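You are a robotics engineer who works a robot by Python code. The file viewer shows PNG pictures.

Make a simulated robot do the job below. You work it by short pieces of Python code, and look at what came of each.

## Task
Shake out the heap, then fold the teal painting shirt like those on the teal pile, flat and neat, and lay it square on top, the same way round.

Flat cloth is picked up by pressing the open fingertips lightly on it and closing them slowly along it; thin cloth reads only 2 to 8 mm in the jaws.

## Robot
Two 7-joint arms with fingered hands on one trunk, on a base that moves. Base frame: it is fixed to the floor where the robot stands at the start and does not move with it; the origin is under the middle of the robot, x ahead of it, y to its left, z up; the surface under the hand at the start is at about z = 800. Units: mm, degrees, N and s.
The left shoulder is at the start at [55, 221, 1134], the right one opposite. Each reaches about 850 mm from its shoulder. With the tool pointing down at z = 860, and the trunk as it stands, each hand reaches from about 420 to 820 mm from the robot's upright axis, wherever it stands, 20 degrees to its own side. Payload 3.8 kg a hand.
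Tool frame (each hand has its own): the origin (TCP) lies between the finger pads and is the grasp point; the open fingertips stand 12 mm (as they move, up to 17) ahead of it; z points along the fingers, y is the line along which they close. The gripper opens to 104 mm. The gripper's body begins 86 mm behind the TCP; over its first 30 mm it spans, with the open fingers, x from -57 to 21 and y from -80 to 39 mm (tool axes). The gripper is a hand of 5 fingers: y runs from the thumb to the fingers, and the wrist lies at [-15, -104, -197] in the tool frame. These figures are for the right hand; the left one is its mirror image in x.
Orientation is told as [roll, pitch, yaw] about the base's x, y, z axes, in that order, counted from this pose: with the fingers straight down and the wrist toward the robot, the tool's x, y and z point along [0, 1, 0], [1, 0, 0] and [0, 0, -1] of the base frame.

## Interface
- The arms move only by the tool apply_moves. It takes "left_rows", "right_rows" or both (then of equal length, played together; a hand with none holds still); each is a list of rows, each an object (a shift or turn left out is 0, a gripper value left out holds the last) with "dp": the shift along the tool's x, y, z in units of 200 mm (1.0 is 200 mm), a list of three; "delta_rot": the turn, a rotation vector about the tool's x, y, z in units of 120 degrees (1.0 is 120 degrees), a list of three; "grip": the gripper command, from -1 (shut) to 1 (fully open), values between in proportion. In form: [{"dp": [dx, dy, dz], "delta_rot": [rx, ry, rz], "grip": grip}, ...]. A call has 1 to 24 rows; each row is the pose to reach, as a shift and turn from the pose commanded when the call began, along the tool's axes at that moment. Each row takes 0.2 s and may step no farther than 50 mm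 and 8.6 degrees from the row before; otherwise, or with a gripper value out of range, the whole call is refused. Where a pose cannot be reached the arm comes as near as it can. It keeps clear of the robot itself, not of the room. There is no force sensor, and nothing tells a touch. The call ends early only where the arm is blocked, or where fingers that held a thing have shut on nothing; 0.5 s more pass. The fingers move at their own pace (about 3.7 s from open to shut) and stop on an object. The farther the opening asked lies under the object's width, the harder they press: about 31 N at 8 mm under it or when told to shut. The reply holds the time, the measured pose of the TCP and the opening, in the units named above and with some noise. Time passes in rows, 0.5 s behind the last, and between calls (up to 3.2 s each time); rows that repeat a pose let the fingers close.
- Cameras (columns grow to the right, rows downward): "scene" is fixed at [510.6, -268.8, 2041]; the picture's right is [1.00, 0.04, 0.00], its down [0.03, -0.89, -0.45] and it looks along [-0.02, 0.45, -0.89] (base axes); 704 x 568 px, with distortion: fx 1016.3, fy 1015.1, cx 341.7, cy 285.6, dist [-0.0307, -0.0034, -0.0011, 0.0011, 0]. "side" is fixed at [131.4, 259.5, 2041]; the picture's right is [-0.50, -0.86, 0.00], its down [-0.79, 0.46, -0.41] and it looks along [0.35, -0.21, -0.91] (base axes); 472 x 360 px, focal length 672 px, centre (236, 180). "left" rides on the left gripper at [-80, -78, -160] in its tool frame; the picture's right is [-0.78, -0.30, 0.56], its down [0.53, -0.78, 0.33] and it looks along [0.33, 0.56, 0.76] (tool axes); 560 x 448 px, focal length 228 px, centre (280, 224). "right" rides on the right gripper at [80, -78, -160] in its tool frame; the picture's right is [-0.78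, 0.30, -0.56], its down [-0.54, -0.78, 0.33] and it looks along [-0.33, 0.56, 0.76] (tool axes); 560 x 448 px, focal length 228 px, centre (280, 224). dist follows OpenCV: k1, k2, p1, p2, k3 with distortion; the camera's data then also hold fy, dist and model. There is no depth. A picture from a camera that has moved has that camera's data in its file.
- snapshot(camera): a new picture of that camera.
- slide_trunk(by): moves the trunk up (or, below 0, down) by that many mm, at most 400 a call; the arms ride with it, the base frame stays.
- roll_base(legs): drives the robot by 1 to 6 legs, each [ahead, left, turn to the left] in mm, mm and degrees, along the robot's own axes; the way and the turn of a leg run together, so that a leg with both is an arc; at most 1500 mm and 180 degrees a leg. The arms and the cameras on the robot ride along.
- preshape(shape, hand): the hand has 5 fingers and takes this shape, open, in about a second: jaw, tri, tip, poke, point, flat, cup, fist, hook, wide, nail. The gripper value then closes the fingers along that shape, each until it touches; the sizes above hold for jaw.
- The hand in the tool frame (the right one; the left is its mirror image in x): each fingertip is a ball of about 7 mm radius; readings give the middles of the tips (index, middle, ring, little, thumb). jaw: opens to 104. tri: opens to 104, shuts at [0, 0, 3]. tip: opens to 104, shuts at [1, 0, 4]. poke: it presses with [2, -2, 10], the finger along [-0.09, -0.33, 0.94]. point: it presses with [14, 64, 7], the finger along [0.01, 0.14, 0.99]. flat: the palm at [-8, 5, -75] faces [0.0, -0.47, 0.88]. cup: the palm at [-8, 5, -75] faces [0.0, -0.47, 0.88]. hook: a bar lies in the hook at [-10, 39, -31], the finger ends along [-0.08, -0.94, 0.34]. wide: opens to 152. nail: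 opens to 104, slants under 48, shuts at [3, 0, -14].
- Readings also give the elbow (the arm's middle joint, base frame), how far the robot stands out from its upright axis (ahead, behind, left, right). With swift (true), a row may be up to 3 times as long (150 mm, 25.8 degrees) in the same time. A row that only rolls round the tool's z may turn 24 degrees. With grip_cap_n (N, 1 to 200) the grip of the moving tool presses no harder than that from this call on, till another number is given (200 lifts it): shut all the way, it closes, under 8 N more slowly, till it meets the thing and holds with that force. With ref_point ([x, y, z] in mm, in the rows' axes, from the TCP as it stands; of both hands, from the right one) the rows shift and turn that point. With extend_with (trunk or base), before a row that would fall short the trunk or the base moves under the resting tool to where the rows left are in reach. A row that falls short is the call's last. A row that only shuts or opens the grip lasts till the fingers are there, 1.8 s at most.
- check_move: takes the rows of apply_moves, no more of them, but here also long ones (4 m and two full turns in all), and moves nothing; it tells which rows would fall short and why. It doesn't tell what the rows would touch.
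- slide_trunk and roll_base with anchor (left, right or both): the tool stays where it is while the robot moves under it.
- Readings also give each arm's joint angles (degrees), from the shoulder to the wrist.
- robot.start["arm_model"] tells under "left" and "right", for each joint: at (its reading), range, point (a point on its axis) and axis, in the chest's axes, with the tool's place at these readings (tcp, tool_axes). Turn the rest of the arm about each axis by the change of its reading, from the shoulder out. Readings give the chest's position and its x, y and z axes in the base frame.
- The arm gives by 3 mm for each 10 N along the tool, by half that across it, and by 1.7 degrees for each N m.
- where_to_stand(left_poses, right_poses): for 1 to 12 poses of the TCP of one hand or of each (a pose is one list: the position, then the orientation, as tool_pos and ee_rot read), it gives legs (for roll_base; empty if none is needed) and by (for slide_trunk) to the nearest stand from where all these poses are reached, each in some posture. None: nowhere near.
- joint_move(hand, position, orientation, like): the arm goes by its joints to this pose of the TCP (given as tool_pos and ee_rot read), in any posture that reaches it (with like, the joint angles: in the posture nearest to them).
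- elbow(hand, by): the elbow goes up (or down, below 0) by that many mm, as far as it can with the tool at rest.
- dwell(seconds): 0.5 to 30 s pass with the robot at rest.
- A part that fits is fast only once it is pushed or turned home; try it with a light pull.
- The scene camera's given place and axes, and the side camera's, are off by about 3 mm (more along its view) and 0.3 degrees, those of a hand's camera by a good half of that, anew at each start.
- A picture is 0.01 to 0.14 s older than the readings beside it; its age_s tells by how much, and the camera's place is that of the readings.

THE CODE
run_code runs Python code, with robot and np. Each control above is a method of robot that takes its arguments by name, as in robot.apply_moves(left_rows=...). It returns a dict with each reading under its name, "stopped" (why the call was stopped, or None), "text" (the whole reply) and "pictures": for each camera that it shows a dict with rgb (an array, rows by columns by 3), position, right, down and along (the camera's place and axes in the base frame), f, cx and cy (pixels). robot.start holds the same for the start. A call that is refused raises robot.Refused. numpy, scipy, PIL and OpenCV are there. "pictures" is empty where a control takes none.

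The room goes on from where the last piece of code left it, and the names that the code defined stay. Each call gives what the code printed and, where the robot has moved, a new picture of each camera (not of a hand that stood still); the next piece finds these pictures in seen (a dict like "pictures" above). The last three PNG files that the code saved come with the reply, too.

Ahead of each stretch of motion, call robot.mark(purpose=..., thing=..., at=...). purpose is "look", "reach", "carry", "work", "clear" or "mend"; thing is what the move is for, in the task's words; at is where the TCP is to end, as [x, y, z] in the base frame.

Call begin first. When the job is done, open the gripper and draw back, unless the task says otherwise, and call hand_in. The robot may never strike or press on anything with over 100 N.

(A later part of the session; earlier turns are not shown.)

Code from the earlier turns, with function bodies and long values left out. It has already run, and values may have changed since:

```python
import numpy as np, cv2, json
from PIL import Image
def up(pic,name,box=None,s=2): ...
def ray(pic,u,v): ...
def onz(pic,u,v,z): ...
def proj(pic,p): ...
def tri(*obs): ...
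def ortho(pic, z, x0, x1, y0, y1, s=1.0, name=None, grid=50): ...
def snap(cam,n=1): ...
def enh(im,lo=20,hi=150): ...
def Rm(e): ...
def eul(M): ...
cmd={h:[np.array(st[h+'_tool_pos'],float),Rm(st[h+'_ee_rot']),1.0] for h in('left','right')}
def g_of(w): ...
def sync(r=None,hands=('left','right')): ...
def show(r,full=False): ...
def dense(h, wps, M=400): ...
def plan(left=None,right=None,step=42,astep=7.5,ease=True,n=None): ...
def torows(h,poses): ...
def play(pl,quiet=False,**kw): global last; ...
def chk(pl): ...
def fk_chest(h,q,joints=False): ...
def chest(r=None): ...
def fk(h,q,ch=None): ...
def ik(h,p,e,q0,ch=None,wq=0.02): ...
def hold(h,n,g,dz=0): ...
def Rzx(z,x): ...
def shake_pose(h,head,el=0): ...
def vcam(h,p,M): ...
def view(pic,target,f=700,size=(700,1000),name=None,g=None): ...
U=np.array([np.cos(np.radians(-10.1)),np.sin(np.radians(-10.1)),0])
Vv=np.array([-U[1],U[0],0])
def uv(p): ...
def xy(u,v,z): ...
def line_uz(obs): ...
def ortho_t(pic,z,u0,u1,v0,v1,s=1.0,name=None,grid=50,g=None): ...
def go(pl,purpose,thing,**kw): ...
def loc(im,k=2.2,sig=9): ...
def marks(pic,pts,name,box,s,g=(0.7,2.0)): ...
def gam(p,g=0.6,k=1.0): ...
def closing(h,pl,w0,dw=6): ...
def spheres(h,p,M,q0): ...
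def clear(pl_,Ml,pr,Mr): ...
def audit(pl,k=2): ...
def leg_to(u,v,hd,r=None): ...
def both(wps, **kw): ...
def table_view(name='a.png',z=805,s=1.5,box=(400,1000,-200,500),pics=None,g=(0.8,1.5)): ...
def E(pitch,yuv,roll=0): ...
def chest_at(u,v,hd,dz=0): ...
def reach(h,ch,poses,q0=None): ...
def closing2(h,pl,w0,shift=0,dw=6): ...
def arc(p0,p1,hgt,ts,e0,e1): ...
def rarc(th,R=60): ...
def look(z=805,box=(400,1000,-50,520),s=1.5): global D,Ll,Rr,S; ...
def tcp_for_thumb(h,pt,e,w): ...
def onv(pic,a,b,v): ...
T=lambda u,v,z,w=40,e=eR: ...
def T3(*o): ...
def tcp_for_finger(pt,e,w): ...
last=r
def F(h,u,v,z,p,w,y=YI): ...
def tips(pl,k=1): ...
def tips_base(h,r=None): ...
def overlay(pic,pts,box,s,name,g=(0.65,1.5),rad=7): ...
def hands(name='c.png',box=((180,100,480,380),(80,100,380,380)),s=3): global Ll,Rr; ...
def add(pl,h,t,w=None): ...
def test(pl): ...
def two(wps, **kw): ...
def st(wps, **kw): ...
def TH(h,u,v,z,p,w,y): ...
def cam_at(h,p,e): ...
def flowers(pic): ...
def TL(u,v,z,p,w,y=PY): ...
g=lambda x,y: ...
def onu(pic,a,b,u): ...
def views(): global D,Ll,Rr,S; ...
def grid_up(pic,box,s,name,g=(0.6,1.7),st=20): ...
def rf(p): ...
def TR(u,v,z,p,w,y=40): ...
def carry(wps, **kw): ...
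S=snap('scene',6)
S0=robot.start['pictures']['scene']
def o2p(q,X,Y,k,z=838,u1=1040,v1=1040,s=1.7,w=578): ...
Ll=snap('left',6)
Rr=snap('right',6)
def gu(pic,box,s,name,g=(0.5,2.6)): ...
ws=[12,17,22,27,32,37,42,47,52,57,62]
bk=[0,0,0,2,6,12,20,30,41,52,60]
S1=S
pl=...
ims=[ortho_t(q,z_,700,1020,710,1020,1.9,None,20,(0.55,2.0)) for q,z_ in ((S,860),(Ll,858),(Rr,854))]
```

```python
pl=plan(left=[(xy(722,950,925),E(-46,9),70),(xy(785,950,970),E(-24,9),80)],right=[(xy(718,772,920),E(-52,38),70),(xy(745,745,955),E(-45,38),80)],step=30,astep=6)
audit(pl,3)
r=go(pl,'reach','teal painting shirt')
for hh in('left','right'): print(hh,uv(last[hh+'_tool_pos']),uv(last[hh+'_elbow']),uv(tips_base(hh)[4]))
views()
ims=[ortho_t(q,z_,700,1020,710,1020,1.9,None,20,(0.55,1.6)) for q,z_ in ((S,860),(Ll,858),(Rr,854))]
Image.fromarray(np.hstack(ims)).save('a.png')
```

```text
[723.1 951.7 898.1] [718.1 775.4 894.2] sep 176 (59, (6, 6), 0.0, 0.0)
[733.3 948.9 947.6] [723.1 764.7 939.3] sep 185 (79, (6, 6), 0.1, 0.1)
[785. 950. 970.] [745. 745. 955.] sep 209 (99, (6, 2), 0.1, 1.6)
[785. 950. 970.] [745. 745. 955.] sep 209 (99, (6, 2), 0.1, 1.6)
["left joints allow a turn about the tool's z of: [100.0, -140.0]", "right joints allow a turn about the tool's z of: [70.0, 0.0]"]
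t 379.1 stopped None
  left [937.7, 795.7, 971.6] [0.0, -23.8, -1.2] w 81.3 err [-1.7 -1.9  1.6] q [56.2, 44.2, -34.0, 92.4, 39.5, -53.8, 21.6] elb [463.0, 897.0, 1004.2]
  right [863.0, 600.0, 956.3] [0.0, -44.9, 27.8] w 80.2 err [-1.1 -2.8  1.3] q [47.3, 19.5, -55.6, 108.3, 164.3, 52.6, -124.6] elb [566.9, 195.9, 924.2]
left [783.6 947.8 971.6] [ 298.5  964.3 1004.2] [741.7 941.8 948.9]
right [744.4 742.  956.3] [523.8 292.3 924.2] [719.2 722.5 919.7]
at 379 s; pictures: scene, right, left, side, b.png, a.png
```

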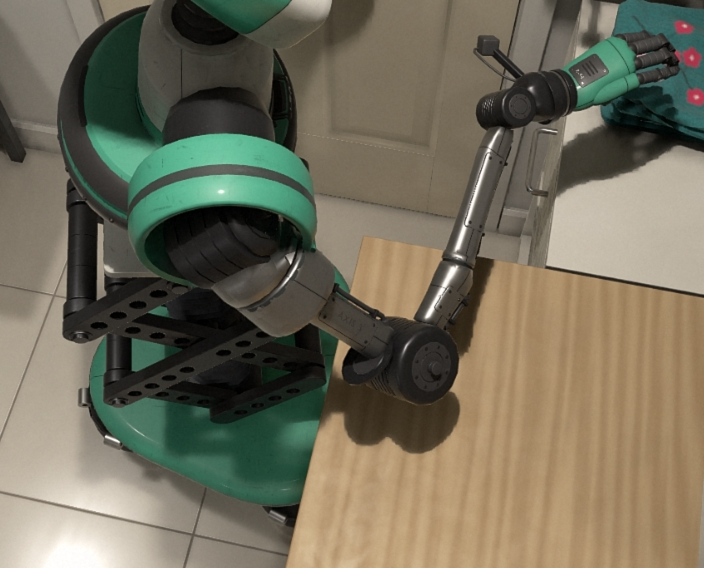

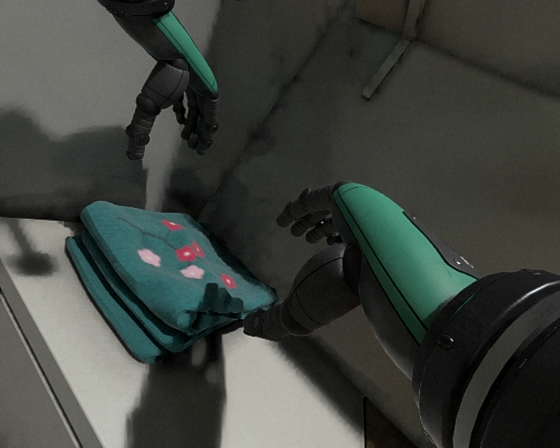

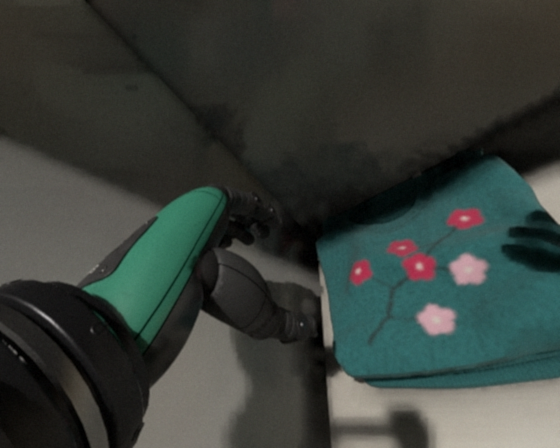

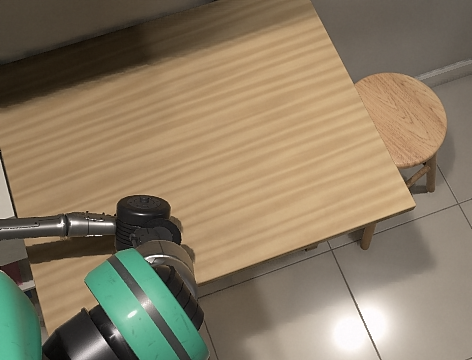

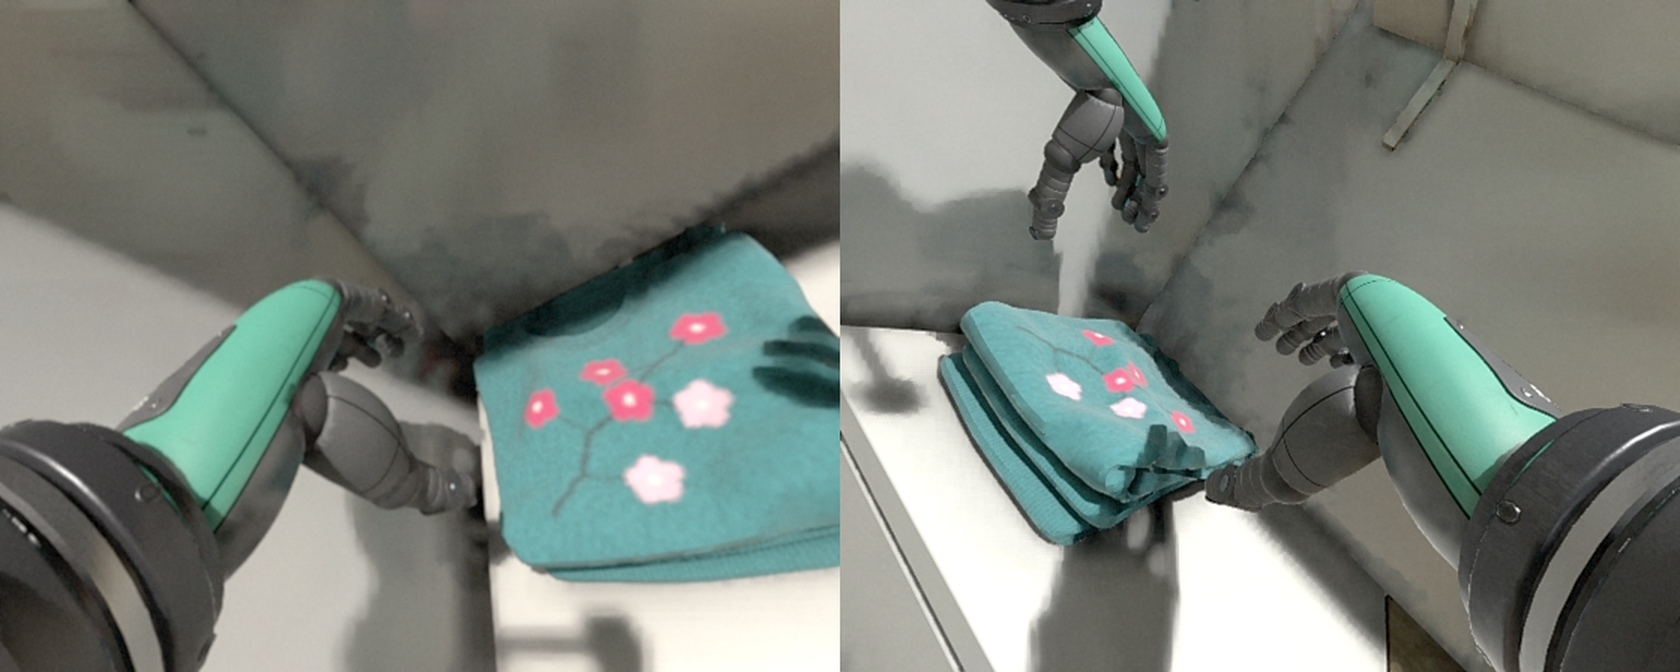

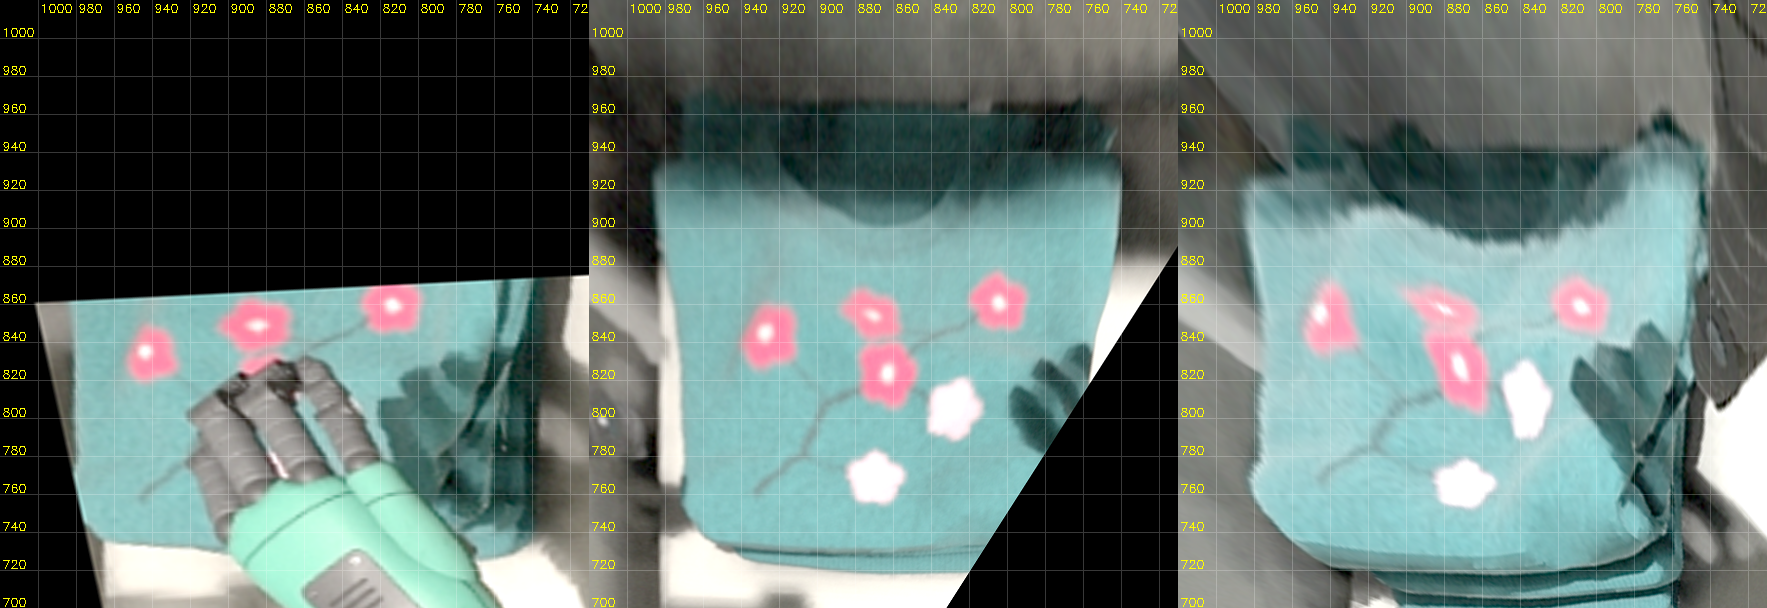

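```python
Ll=snap('left',10);Rr=snap('right',10)
gu(Ll,(300,135,560,400),5,'a.png',(0.5,2.2))
gu(Rr,(55,185,295,375),6,'c.png',(0.5,2.4))
print(uv(Ll['position']),uv(Rr['position']))
```

```text
[ 662.6  848.  1087.9] [ 563.3  701.1 1014.9]
at 379 s; pictures: a.png, c.png
```

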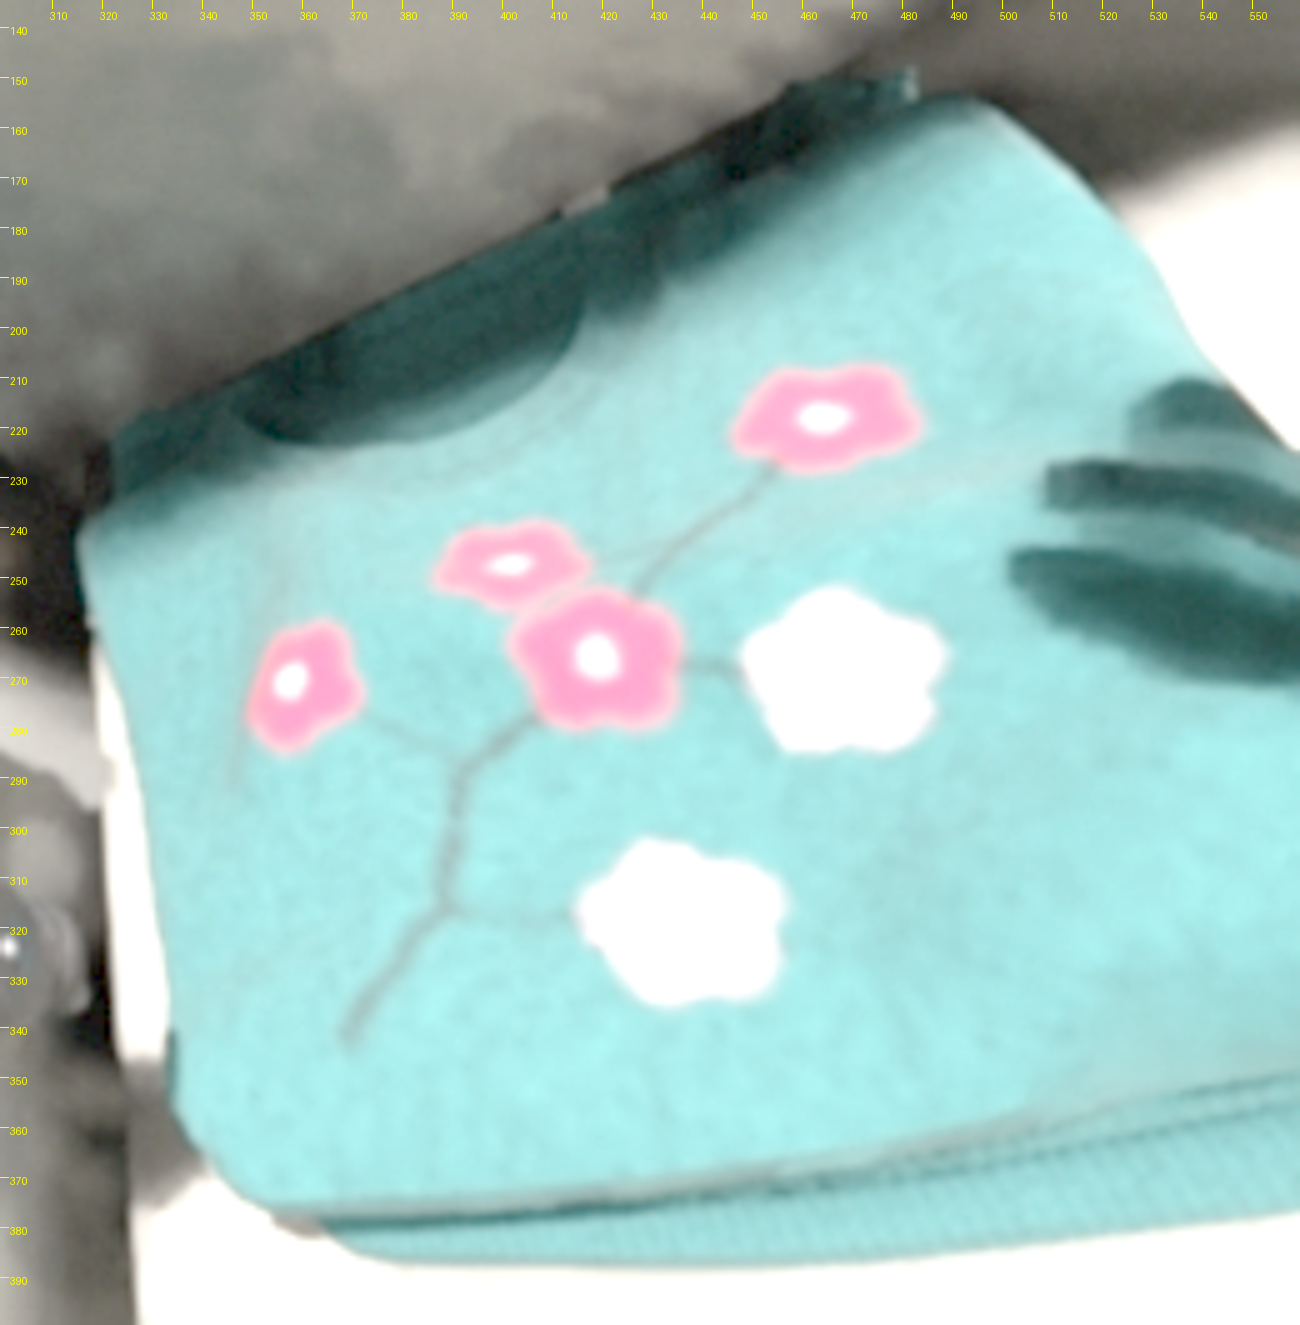

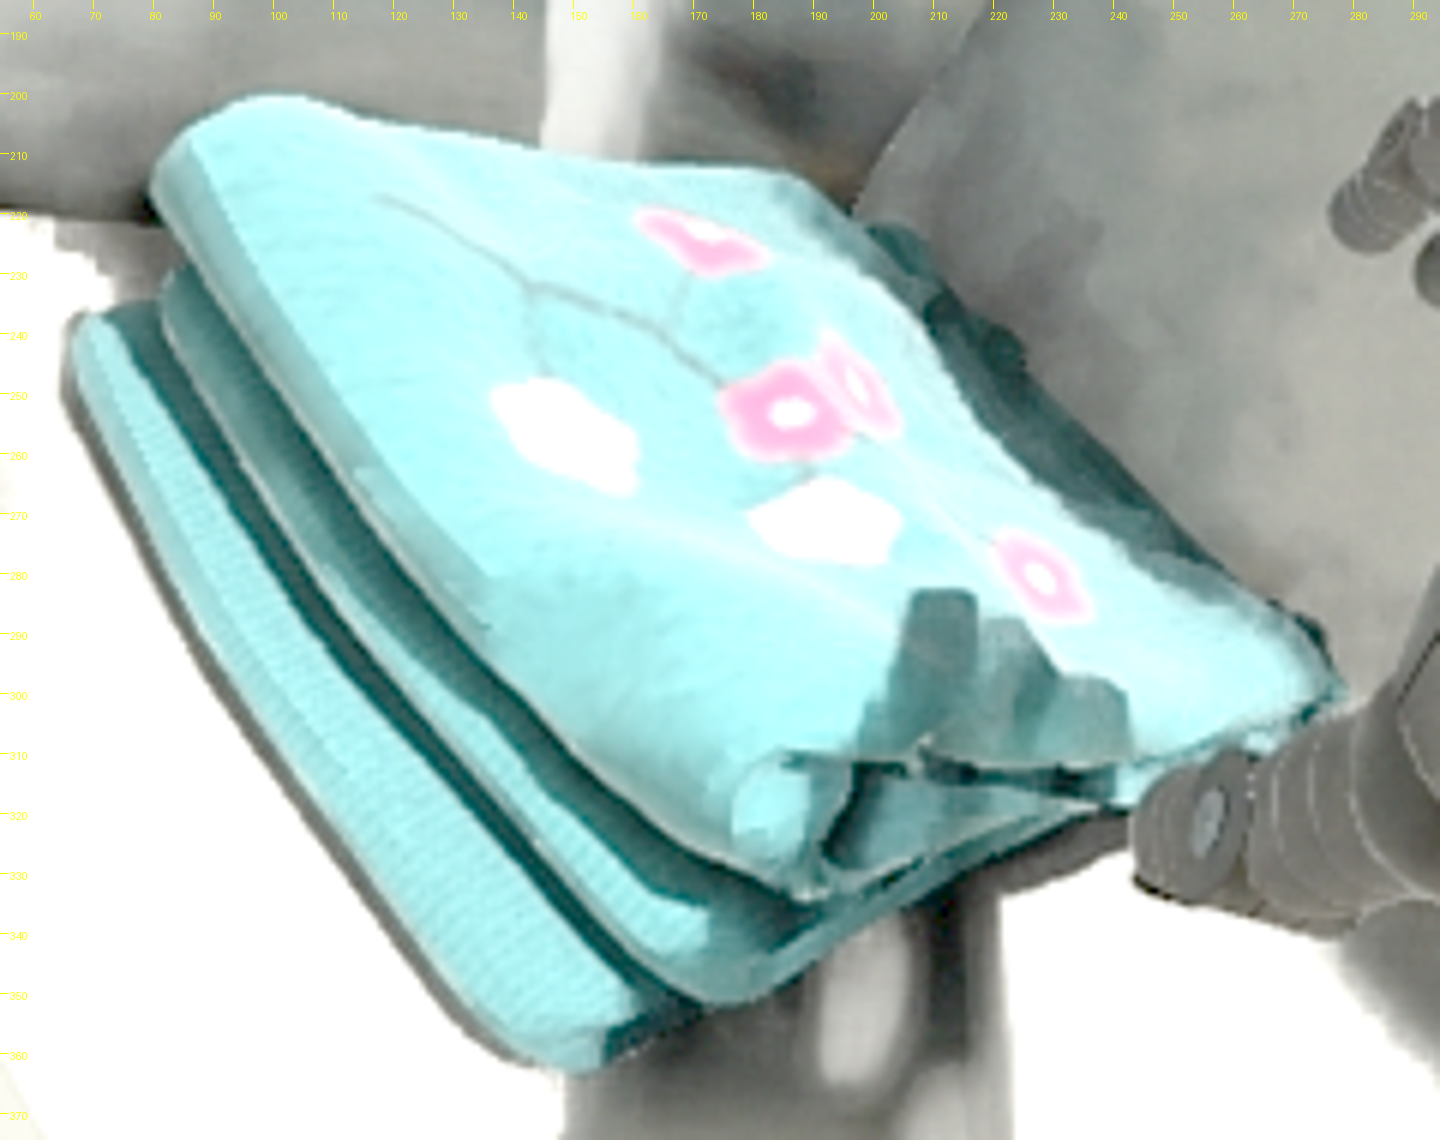

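```python
Sp=S1 if False else None
# scene picture after the release (same cloth state): flowers
Sx=snap('scene',4)
pairs={'A':((358,271),(171,223)),'B':((402,247.5),(197,249)),'C':((419,266),(186,253)),'D':((464,218),(228,280.5)),'P1':((436,319),(149,257)),'P2':((468,268),(192,271)),'twig':((368.5,344),(117,217.5)),'fork':((389,317),(143,232))}
for k,(a_,b_) in pairs.items(): print(k,T3((Ll,*a_),(Rr,*b_)))
gu(Sx,(600,0,704,150),8,'c.png',(0.7,1.5))
for k,(a_,b_) in {'farL':((315.5,243),(186,213.5)),'farR':((495,155),(272,298)),'hemL':((323,220),(203,223)),'hemR':((482,149),(274,289)),'nearLtop':((334,354),(100,200.5)),'nearL':((350,375),(81,213))}.items(): print(k,T3((Ll,*a_),(Rr,*b_)))
print('cab left edge',[uv(onz(Ll,a_,b_,800)).round().tolist() for a_,b_ in [(319,270),(322,335),(327,399)]])
```

```text
A (array([834. , 925.5, 867.1]), [3.3, 3.3])
B (array([848.1, 871.9, 861.2]), [3.0, 3.0])
C (array([818.6, 864.4, 861.2]), [2.8, 2.8])
D (array([859. , 806.2, 856.8]), [2.8, 2.8])
P1 (array([769.3, 871.1, 851.8]), [2.0, 2.0])
P2 (array([799.6, 829.8, 862.7]), [3.0, 3.0])
twig (array([756.5, 932.3, 862.1]), [1.5, 1.5])
fork (array([776.9, 907.1, 861.2]), [1.5, 1.5])
farL (array([930.1, 990. , 851.3]), [2.7, 2.7])
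farR (array([918.5, 747.6, 862.1]), [5.3, 5.3])
hemL (array([982.8, 976.9, 843.3]), [6.3, 6.3])
hemR (array([924. , 755. , 873.4]), [5.4, 5.4])
nearLtop (array([755.4, 971. , 859.3]), [1.0, 1.0])
nearL (array([740.5, 965.3, 841.1]), [1.4, 1.4])
cab left edge [[922.0, 1016.0, 800.0], [808.0, 1018.0, 800.0], [734.0, 1017.0, 800.0]]
at 379 s; pictures: c.png
```

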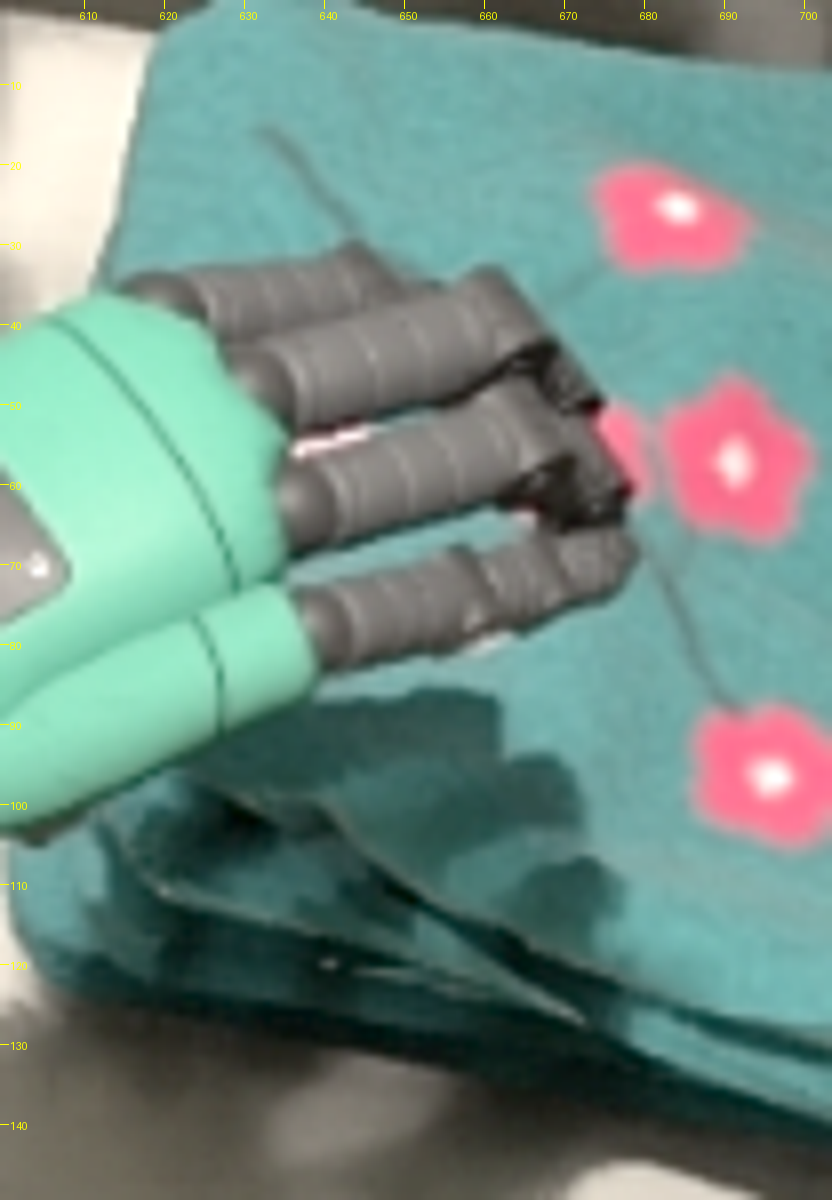

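```python
def bearing(pic,x_,y_):
    a=uv(pic['position']);b=uv(onz(pic,x_,y_,900)) if True else None
    return a,b
def rayuv(pic,x_,y_):
    d=np.array(pic['along'])+np.array(pic['right'])*(x_-pic['cx'])/pic['f']+np.array(pic['down'])*(y_-pic['cy'])/pic['f']
    return uv(pic['position']),np.array([d@U,d@Vv,d[2]])
# wall corner (vertical line)
for pic,pts in ((Ll,[(90,5),(200,122),(250,175)]),(Rr,[(345,30),(275,113),(210,200)])):
    for x_,y_ in pts:
        o,d=rayuv(pic,x_,y_);print(o.round(),'v at u=1035:',round(o[1]+d[1]/d[0]*(1035-o[0])),'z',round(o[2]+d[2]/d[0]*(1035-o[0])))
Image.fromarray(np.hstack([gam(Ll,0.45,2.5),gam(Rr,0.45,2.5)])).resize((1680,672),Image.LANCZOS).save('b.png')
def pose_pt(h,loc,pt,e): return np.array(pt)-Rm(e)@np.array(loc,float)
for yw in (50,60,70):
  for pt in (-20,-10):
    e=E(pt,yw);P_=pose_pt('right',(-11,106,-19),xy(900,730,846),e)
    for q0 in (last['right_joint angles'],[60,30,-40,70,-16,-20,55]):
        q,er=ik('right',P_,e,np.array(q0,float),None,0.03);J=fk('right',q)[2]
        print(yw,pt,uv(P_).round(),q.round(),er,'elb',uv(J[3]).round(),'wr',uv(J[5]).round())
```

```text
[ 663.  848. 1088.] v at u=1035: 1040 z 1270
[ 663.  848. 1088.] v at u=1035: 1042 z 1097
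[ 663.  848. 1088.] v at u=1035: 1043 z 980
[ 563.  701. 1015.] v at u=1035: 1007 z 1353
[ 563.  701. 1015.] v at u=1035: 1031 z 1132
[ 563.  701. 1015.] v at u=1035: 1040 z 873
50 -20 [832. 666. 792.] [ 110.   18. -143.   81.  164.   17.  -40.] 0.2 elb [ 612.  322. 1164.] wr [737. 529. 941.]
50 -20 [832. 666. 792.] [ 62.  31. -69.  81.  38. -31.  26.] 0.1 elb [566. 251. 983.] wr [737. 529. 942.]
50 -10 [827. 660. 809.] [  33.   -8.  -22.   84.  164.   60. -172.] 69.5 elb [441. 400. 885.] wr [680. 610. 968.]
50 -10 [827. 660. 809.] [ 59.  25. -55.  80.  43. -50.  12.] 0.1 elb [561. 276. 970.] wr [750. 545. 985.]
60 -20 [844. 655. 792.] [  98.   28. -124.   74.  164.    0.  -63.] 0.1 elb [ 612.  277. 1116.] wr [774. 504. 942.]
60 -20 [844. 655. 792.] [ 54.  26. -51.  74.  62. -35. -16.] 0.1 elb [549. 264. 956.] wr [774. 504. 942.]
60 -10 [840. 648. 809.] [ 112.   18. -142.   73.  164.   -6.  -45.] 0.1 elb [ 610.  319. 1177.] wr [785. 521. 985.]
60 -10 [840. 648. 809.] [ 57.  22. -47.  73.  55. -51. -13.] 0.1 elb [557. 284. 964.] wr [784. 522. 986.]
70 -20 [858. 646. 792.] [  91.   28. -114.   62.  163.  -17.  -75.] 0.1 elb [ 608.  275. 1088.] wr [815. 485. 941.]
70 -20 [858. 646. 792.] [ 50.  14. -28.  62.  67. -51. -48.] 0.1 elb [536. 311. 936.] wr [815. 486. 942.]
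70 -10 [855. 639. 809.] [ 104.   22. -130.   62.  162.  -21.  -60.] 0.1 elb [ 614.  303. 1141.] wr [822. 505. 985.]
70 -10 [855. 639. 809.] [ 56.  16. -34.  62.  61. -59. -37.] 0.1 elb [555. 314. 959.] wr [822. 504. 985.]
at 379 s; pictures: b.png
```

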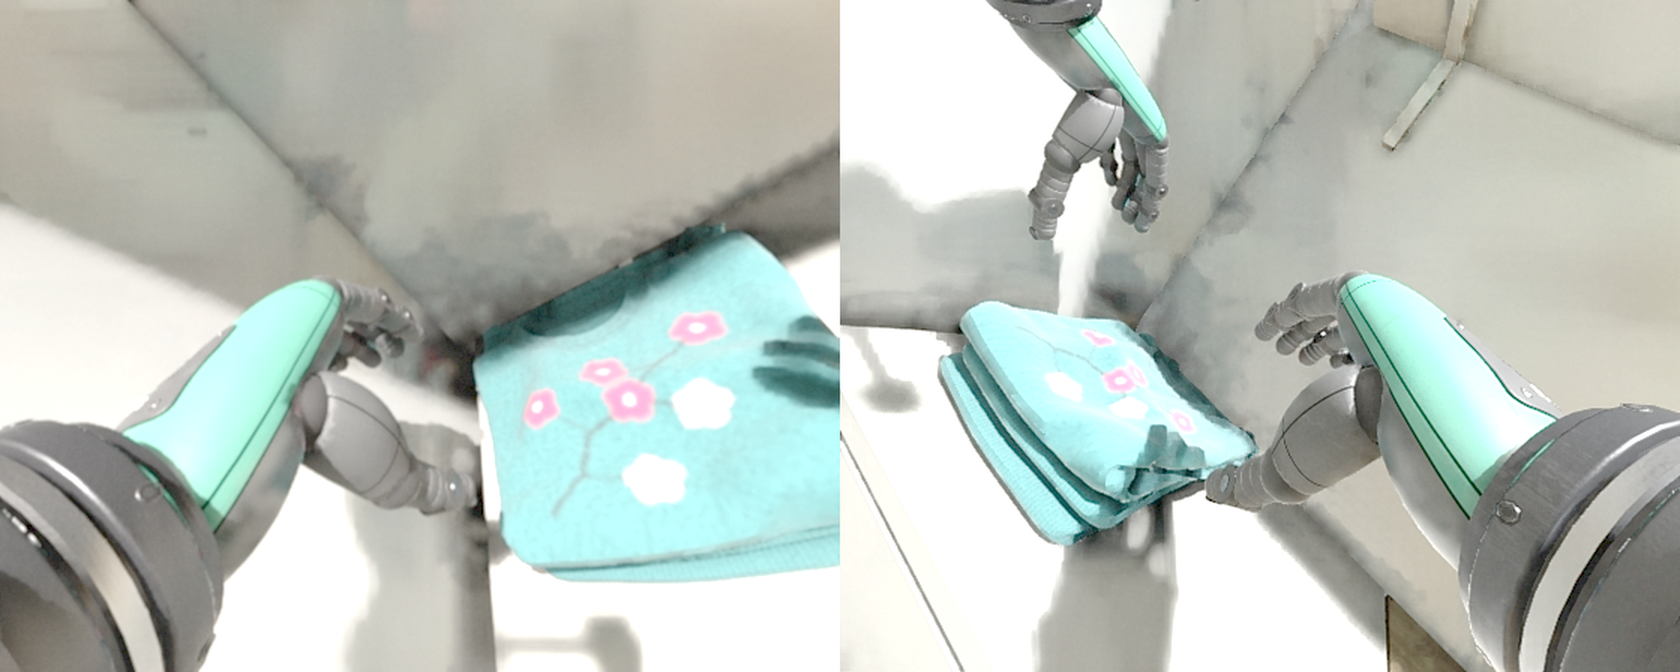

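```python
robot.mark(purpose='reach',thing='teal painting shirt',at=[round(float(t)) for t in last['left_tool_pos']])
r=robot.preshape(shape='flat',hand='left');last=r
r=robot.preshape(shape='flat',hand='right');last=r
show(r)
for hh in('left','right'):
    cmd[hh][2]=1.0
    print(hh,r[hh+'_fingertips'],[round(float(np.dot(np.array(t)-[0,5,-75],[0,-0.47,0.883])),1) for t in r[hh+'_fingertips']])
views()
```

```text
t 380.9 stopped None
  left [938.6, 795.6, 971.0] [-0.1, -23.9, -1.2] w 96.0 err [-0.8 -2.   1. ] q [56.1, 44.2, -33.9, 92.5, 39.3, -53.7, 21.8] elb [462.0, 896.8, 1003.0]
  right [863.5, 601.7, 955.6] [0.2, -45.0, 27.7] w 96.0 err [-0.6 -1.1  0.6] q [47.2, 19.3, -55.6, 108.2, 163.8, 52.5, -124.4] elb [566.0, 197.1, 923.2]
left [[-11.5, 95.5, -24.0], [10.7, 105.5, -18.1], [33.0, 98.1, -23.8], [55.0, 75.6, -36.6], [-40.8, 56.1, -47.1]] [2.5, 3.0, 1.5, 0.7, 0.6]
right [[11.2, 91.3, -19.2], [-10.2, 101.9, -15.6], [-31.5, 93.9, -20.6], [-52.5, 70.7, -30.1], [46.6, 53.7, -44.9]] [8.7, 6.9, 6.3, 8.8, 3.7]
at 381 s; pictures: scene, right, left, side, b.png
```

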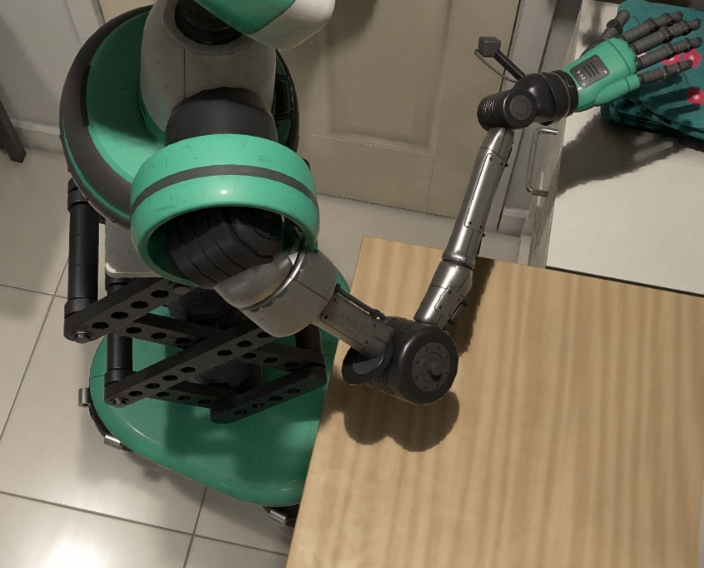

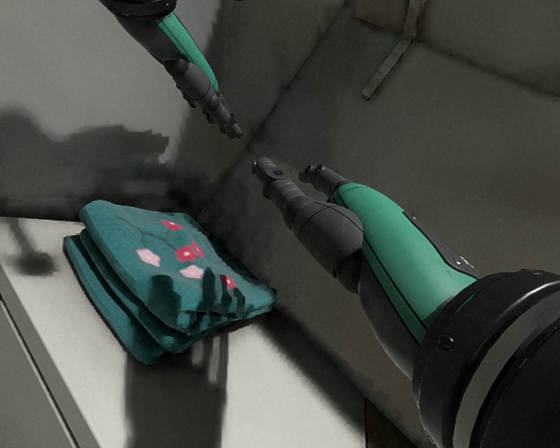

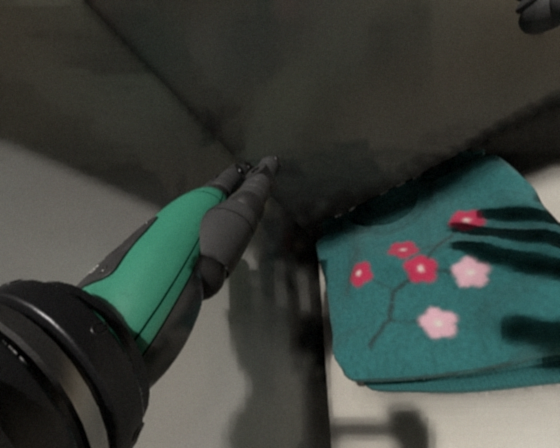

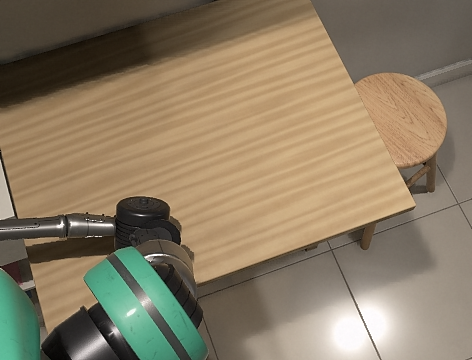

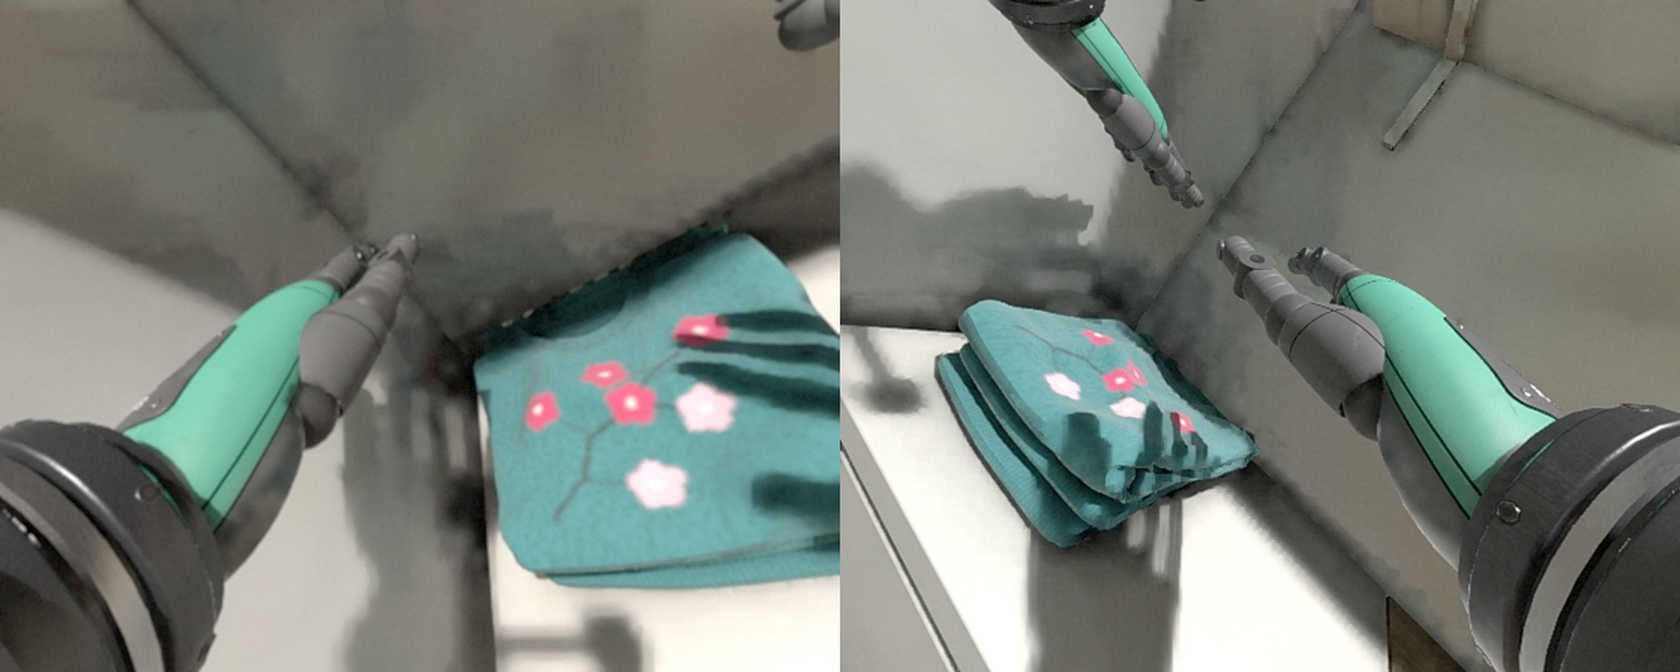

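```python
MID={'left':(10.7,105.5,-18.1),'right':(-10.7,105.5,-18.1)}
PALM={'left':(8,5,-75),'right':(-8,5,-75)}
def FP(h,u,v,z,p,y,roll=0,loc=None):
    e=E(p,y,roll);return (pose_pt(h,loc or MID[h],xy(u,v,z),e),e,104)
def PP(h,u,v,z,p,y,roll=0): return FP(h,u,v,z,p,y,roll,PALM[h])
for hh in('left','right'): print(hh,[uv(t).round().tolist() for t in tips_base(hh)])
pl=plan(left=[PP('left',790,915,940,-27,8),PP('left',795,905,874,-28,7)],right=[FP('right',870,730,930,-28,58),FP('right',890,720,850,-17,72)],step=30,astep=5.5)
print(len(pl['left']),test(pl))
for hh in('left','right'):
    q=np.array(last[hh+'_joint angles'])
    for P_,M_,_ in pl[hh]:
        q,er=ik(hh,P_,M_,q,None,0.03);J=fk(hh,q)[2]
        print(hh,uv(P_+M_@MID[hh]).round(),q.round(),er,'elb',uv(J[3]).round(),'wr',uv(J[5]).round())
```

```text
left [[863.0, 949.0, 1032.0], [871.0, 972.0, 1030.0], [858.0, 993.0, 1032.0], [830.0, 1011.0, 1035.0], [823.0, 913.0, 1037.0]]
right [[778.0, 784.0, 1034.0], [799.0, 773.0, 1039.0], [805.0, 751.0, 1036.0], [800.0, 720.0, 1027.0], [721.0, 784.0, 1025.0]]
10 right hand would fall short: row 1, 2, 3, 4, 5, 6, 7, 8, 9, 10 (row 1: joint 5 at its end (1 is at the shoulder); short by 7.0 mm and 2.0 degrees; another posture of the arm reaches the last pose; with extend_with the robot looks for a place from which the rows are in reach)
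left [ 875.  970. 1021.] [ 55.  43. -34.  92.  38. -52.  22.] 0.0 elb [300. 960. 999.] wr [ 613.  933. 1098.]
left [ 883.  961. 1004.] [ 54.  41. -35.  90.  35. -50.  23.] 0.0 elb [304. 953. 991.] wr [ 620.  924. 1079.]
left [890. 952. 987.] [ 53.  40. -36.  89.  32. -47.  24.] 0.0 elb [307. 946. 983.] wr [ 626.  917. 1059.]
left [897. 945. 969.] [ 52.  38. -37.  87.  30. -45.  25.] 0.0 elb [310. 939. 975.] wr [ 632.  911. 1038.]
left [901. 938. 951.] [ 51.  36. -37.  85.  28. -42.  25.] 0.0 elb [311. 932. 968.] wr [ 635.  905. 1018.]
left [904. 933. 933.] [ 49.  35. -38.  83.  25. -39.  26.] 0.0 elb [312. 926. 960.] wr [638. 901. 998.]
left [906. 929. 915.] [ 48.  34. -38.  81.  24. -37.  26.] 0.0 elb [312. 920. 954.] wr [639. 897. 978.]
left [908. 925. 898.] [ 47.  32. -38.  79.  22. -34.  26.] 0.0 elb [312. 914. 948.] wr [641. 895. 959.]
left [909. 923. 880.] [ 46.  31. -39.  77.  21. -31.  26.] 0.0 elb [312. 908. 943.] wr [641. 894. 940.]
left [909. 922. 871.] [ 46.  30. -39.  76.  20. -30.  26.] 0.0 elb [312. 905. 940.] wr [641. 893. 930.]
right [ 808.  769. 1033.] [  42.   18.  -51.  108.  164.   49. -130.] 5.8 elb [506. 293. 908.] wr [ 594.  592. 1012.]
right [ 823.  759. 1014.] [  98.   33. -113.  106.  164.   48.  -68.] 13.6 elb [ 610.  254. 1121.] wr [626. 557. 995.]
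right [837. 750. 993.] [ 127.   15. -147.  104.  164.   44.  -31.] 4.1 elb [ 591.  328. 1248.] wr [ 655.  542. 1006.]
right [850. 742. 972.] [ 125.   18. -147.  101.  159.   36.  -30.] 0.0 elb [ 596.  311. 1237.] wr [ 679.  527. 1002.]
right [861. 735. 950.] [ 122.   23. -145.   96.  150.   27.  -27.] 0.0 elb [ 602.  293. 1219.] wr [706. 511. 996.]
right [871. 730. 928.] [ 116.   28. -140.   91.  138.   16.  -25.] 0.0 elb [ 607.  272. 1192.] wr [733. 498. 989.]
right [878. 726. 906.] [ 106.   34. -127.   85.  129.    4.  -28.] 0.0 elb [ 609.  248. 1150.] wr [757. 489. 981.]
right [884. 723. 884.] [  96.   36. -113.   78.  129.   -9.  -40.] 0.0 elb [ 606.  239. 1109.] wr [781. 482. 974.]
right [888. 721. 861.] [  90.   34. -105.   70.  132.  -19.  -50.] 0.0 elb [ 604.  247. 1086.] wr [804. 479. 964.]
right [890. 720. 850.] [  88.   33. -102.   66.  133.  -23.  -54.] 0.0 elb [ 604.  254. 1077.] wr [816. 478. 960.]
at 381 s; pictures: scene, side
```

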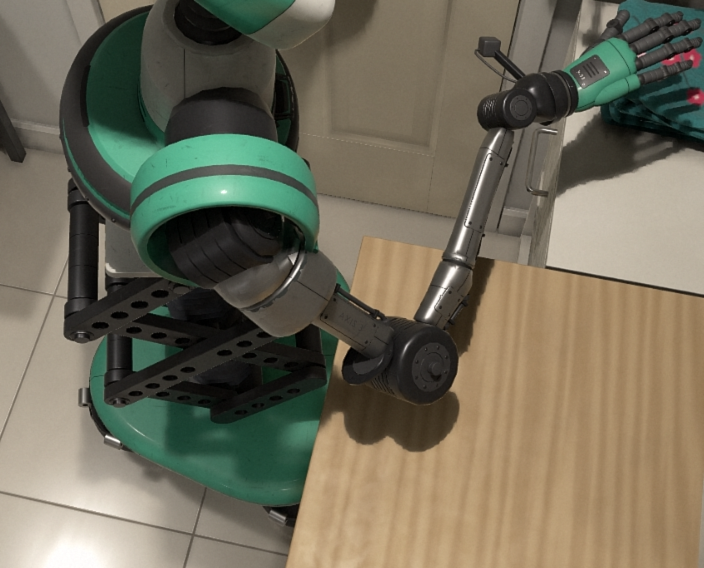

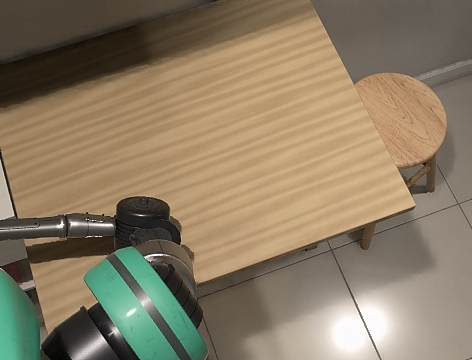

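```python
tgt=FP('right',885,705,905,-20,70)
q1,er=ik('right',tgt[0],tgt[1],np.array([56,20,-40,68,62,-48,-40.]),None,0.03);print(q1,er,uv(tgt[0]))
q0=np.array(last['right_joint angles'])
for s in np.linspace(0,1,9):
    P_,M_,J=fk('right',q0+(q1-q0)*s)
    print(round(s,2),'tcp',uv(P_).round(),'mid',uv(P_+M_@MID['right']).round(),'thumb',uv(P_+M_@[42,56,-47]).round(),'little',uv(P_+M_@[-55,75,-36]).round(),'cam',uv(P_+M_@[80,-78,-160]).round(),'elb',uv(J[3]).round())
```

```text
[ 51.1  25.8 -34.1  77.3  71.  -53.1 -35.3] 0.0 [843.2 621.3 851.9]
0.0 tcp [745. 744. 957.] mid [ 800.  773. 1044.] thumb [ 724.  780. 1030.] little [ 800.  717. 1035.] cam [ 563.  703. 1015.] elb [523. 293. 923.]
0.12 tcp [ 776.  748. 1003.] mid [ 817.  762. 1101.] thumb [ 743.  771. 1077.] little [ 821.  709. 1083.] cam [ 590.  694. 1025.] elb [527. 289. 926.]
0.25 tcp [ 791.  750. 1035.] mid [ 818.  758. 1139.] thumb [ 747.  762. 1106.] little [ 829.  707. 1117.] cam [ 610.  678. 1028.] elb [530. 285. 930.]
0.38 tcp [ 796.  752. 1048.] mid [ 811.  761. 1154.] thumb [ 744.  757. 1115.] little [ 831.  712. 1132.] cam [ 626.  659. 1023.] elb [533. 280. 933.]
0.5 tcp [ 797.  751. 1038.] mid [ 807.  768. 1144.] thumb [ 742.  754. 1102.] little [ 834.  722. 1126.] cam [ 642.  635. 1012.] elb [536. 276. 937.]
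0.62 tcp [ 802.  742. 1006.] mid [ 810.  775. 1108.] thumb [ 748.  748. 1070.] little [ 842.  729. 1097.] cam [ 660.  608. 1000.] elb [538. 272. 940.]
0.75 tcp [813. 720. 959.] mid [ 826.  772. 1052.] thumb [ 763.  735. 1025.] little [ 860.  727. 1047.] cam [680. 580. 989.] elb [541. 268. 944.]
0.88 tcp [828. 680. 905.] mid [852. 751. 982.] thumb [787. 710. 972.] little [886. 705. 982.] cam [702. 553. 981.] elb [543. 264. 948.]
1.0 tcp [844. 621. 852.] mid [885. 705. 906.] thumb [816. 670. 916.] little [915. 657. 912.] cam [724. 528. 976.] elb [545. 259. 951.]
at 381 s; pictures: none, as the robot has not moved
```

```python
robot.mark(purpose='reach',thing='teal painting shirt',at=[round(float(t)) for t in tgt[0]])
r=robot.joint_move(hand='right',position=[float(t) for t in tgt[0]],orientation=[float(t) for t in tgt[1]],like=[float(t) for t in q1]);last=r
cmd['right']=[np.array(tgt[0]),Rm(tgt[1]),1.0];show(r);print(uv(r['right_elbow']))
pl=plan(left=[PP('left',790,915,945,-27,8),PP('left',795,905,880,-28,7)],right=[FP('right',888,712,875,-18,71),FP('right',890,720,850,-17,72)],step=30,astep=5.5)
r=go(pl,'reach','teal painting shirt')
for hh in('left','right'): print(hh,uv(last[hh+'_elbow']),[uv(t).round().tolist() for t in tips_base(hh)])
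views()
```

```text
t 383.7 stopped None
  left [938.3, 796.0, 970.9] [-0.1, -24.0, -1.1] w 96.0 err [-1.1 -1.6  0.9] q [56.0, 44.2, -33.9, 92.5, 39.2, -53.5, 21.8] elb [462.0, 896.8, 1003.0]
  right [938.6, 462.5, 851.5] [0.2, -20.1, 59.8] w 0.0 err [-0.4 -1.3 -0.4] q [51.0, 26.2, -34.2, 77.3, 71.7, -52.9, -35.4] elb [581.9, 159.2, 952.0]
[545.  258.8 952. ]
["left joints allow a turn about the tool's z of: [20.0, -120.0]", "right joints allow a turn about the tool's z of: [150.0, -40.0]"]
t 385.6 stopped None
  left [971.3, 741.2, 812.5] [0.1, -28.0, -3.1] w 96.0 err [-0.4 -0.7  1.1] q [45.6, 30.7, -38.2, 77.1, 20.1, -31.1, 26.2] elb [466.0, 837.9, 940.1]
  right [948.5, 473.6, 801.9] [0.0, -17.2, 61.9] w 0.0 err [0.5 0.1 0.1] q [52.8, 21.1, -36.3, 66.0, 72.8, -51.8, -43.8] elb [590.0, 185.1, 950.8]
left [311.8 906.6 940.1] [[900.0, 898.0, 878.0], [909.0, 921.0, 878.0], [897.0, 942.0, 880.0], [870.0, 961.0, 881.0], [858.0, 863.0, 880.0]]
right [548.4 285.7 950.8] [[865.0, 717.0, 854.0], [890.0, 720.0, 853.0], [909.0, 704.0, 853.0], [922.0, 673.0, 858.0], [826.0, 684.0, 864.0]]
at 386 s; pictures: scene, right, left, side, b.png
```

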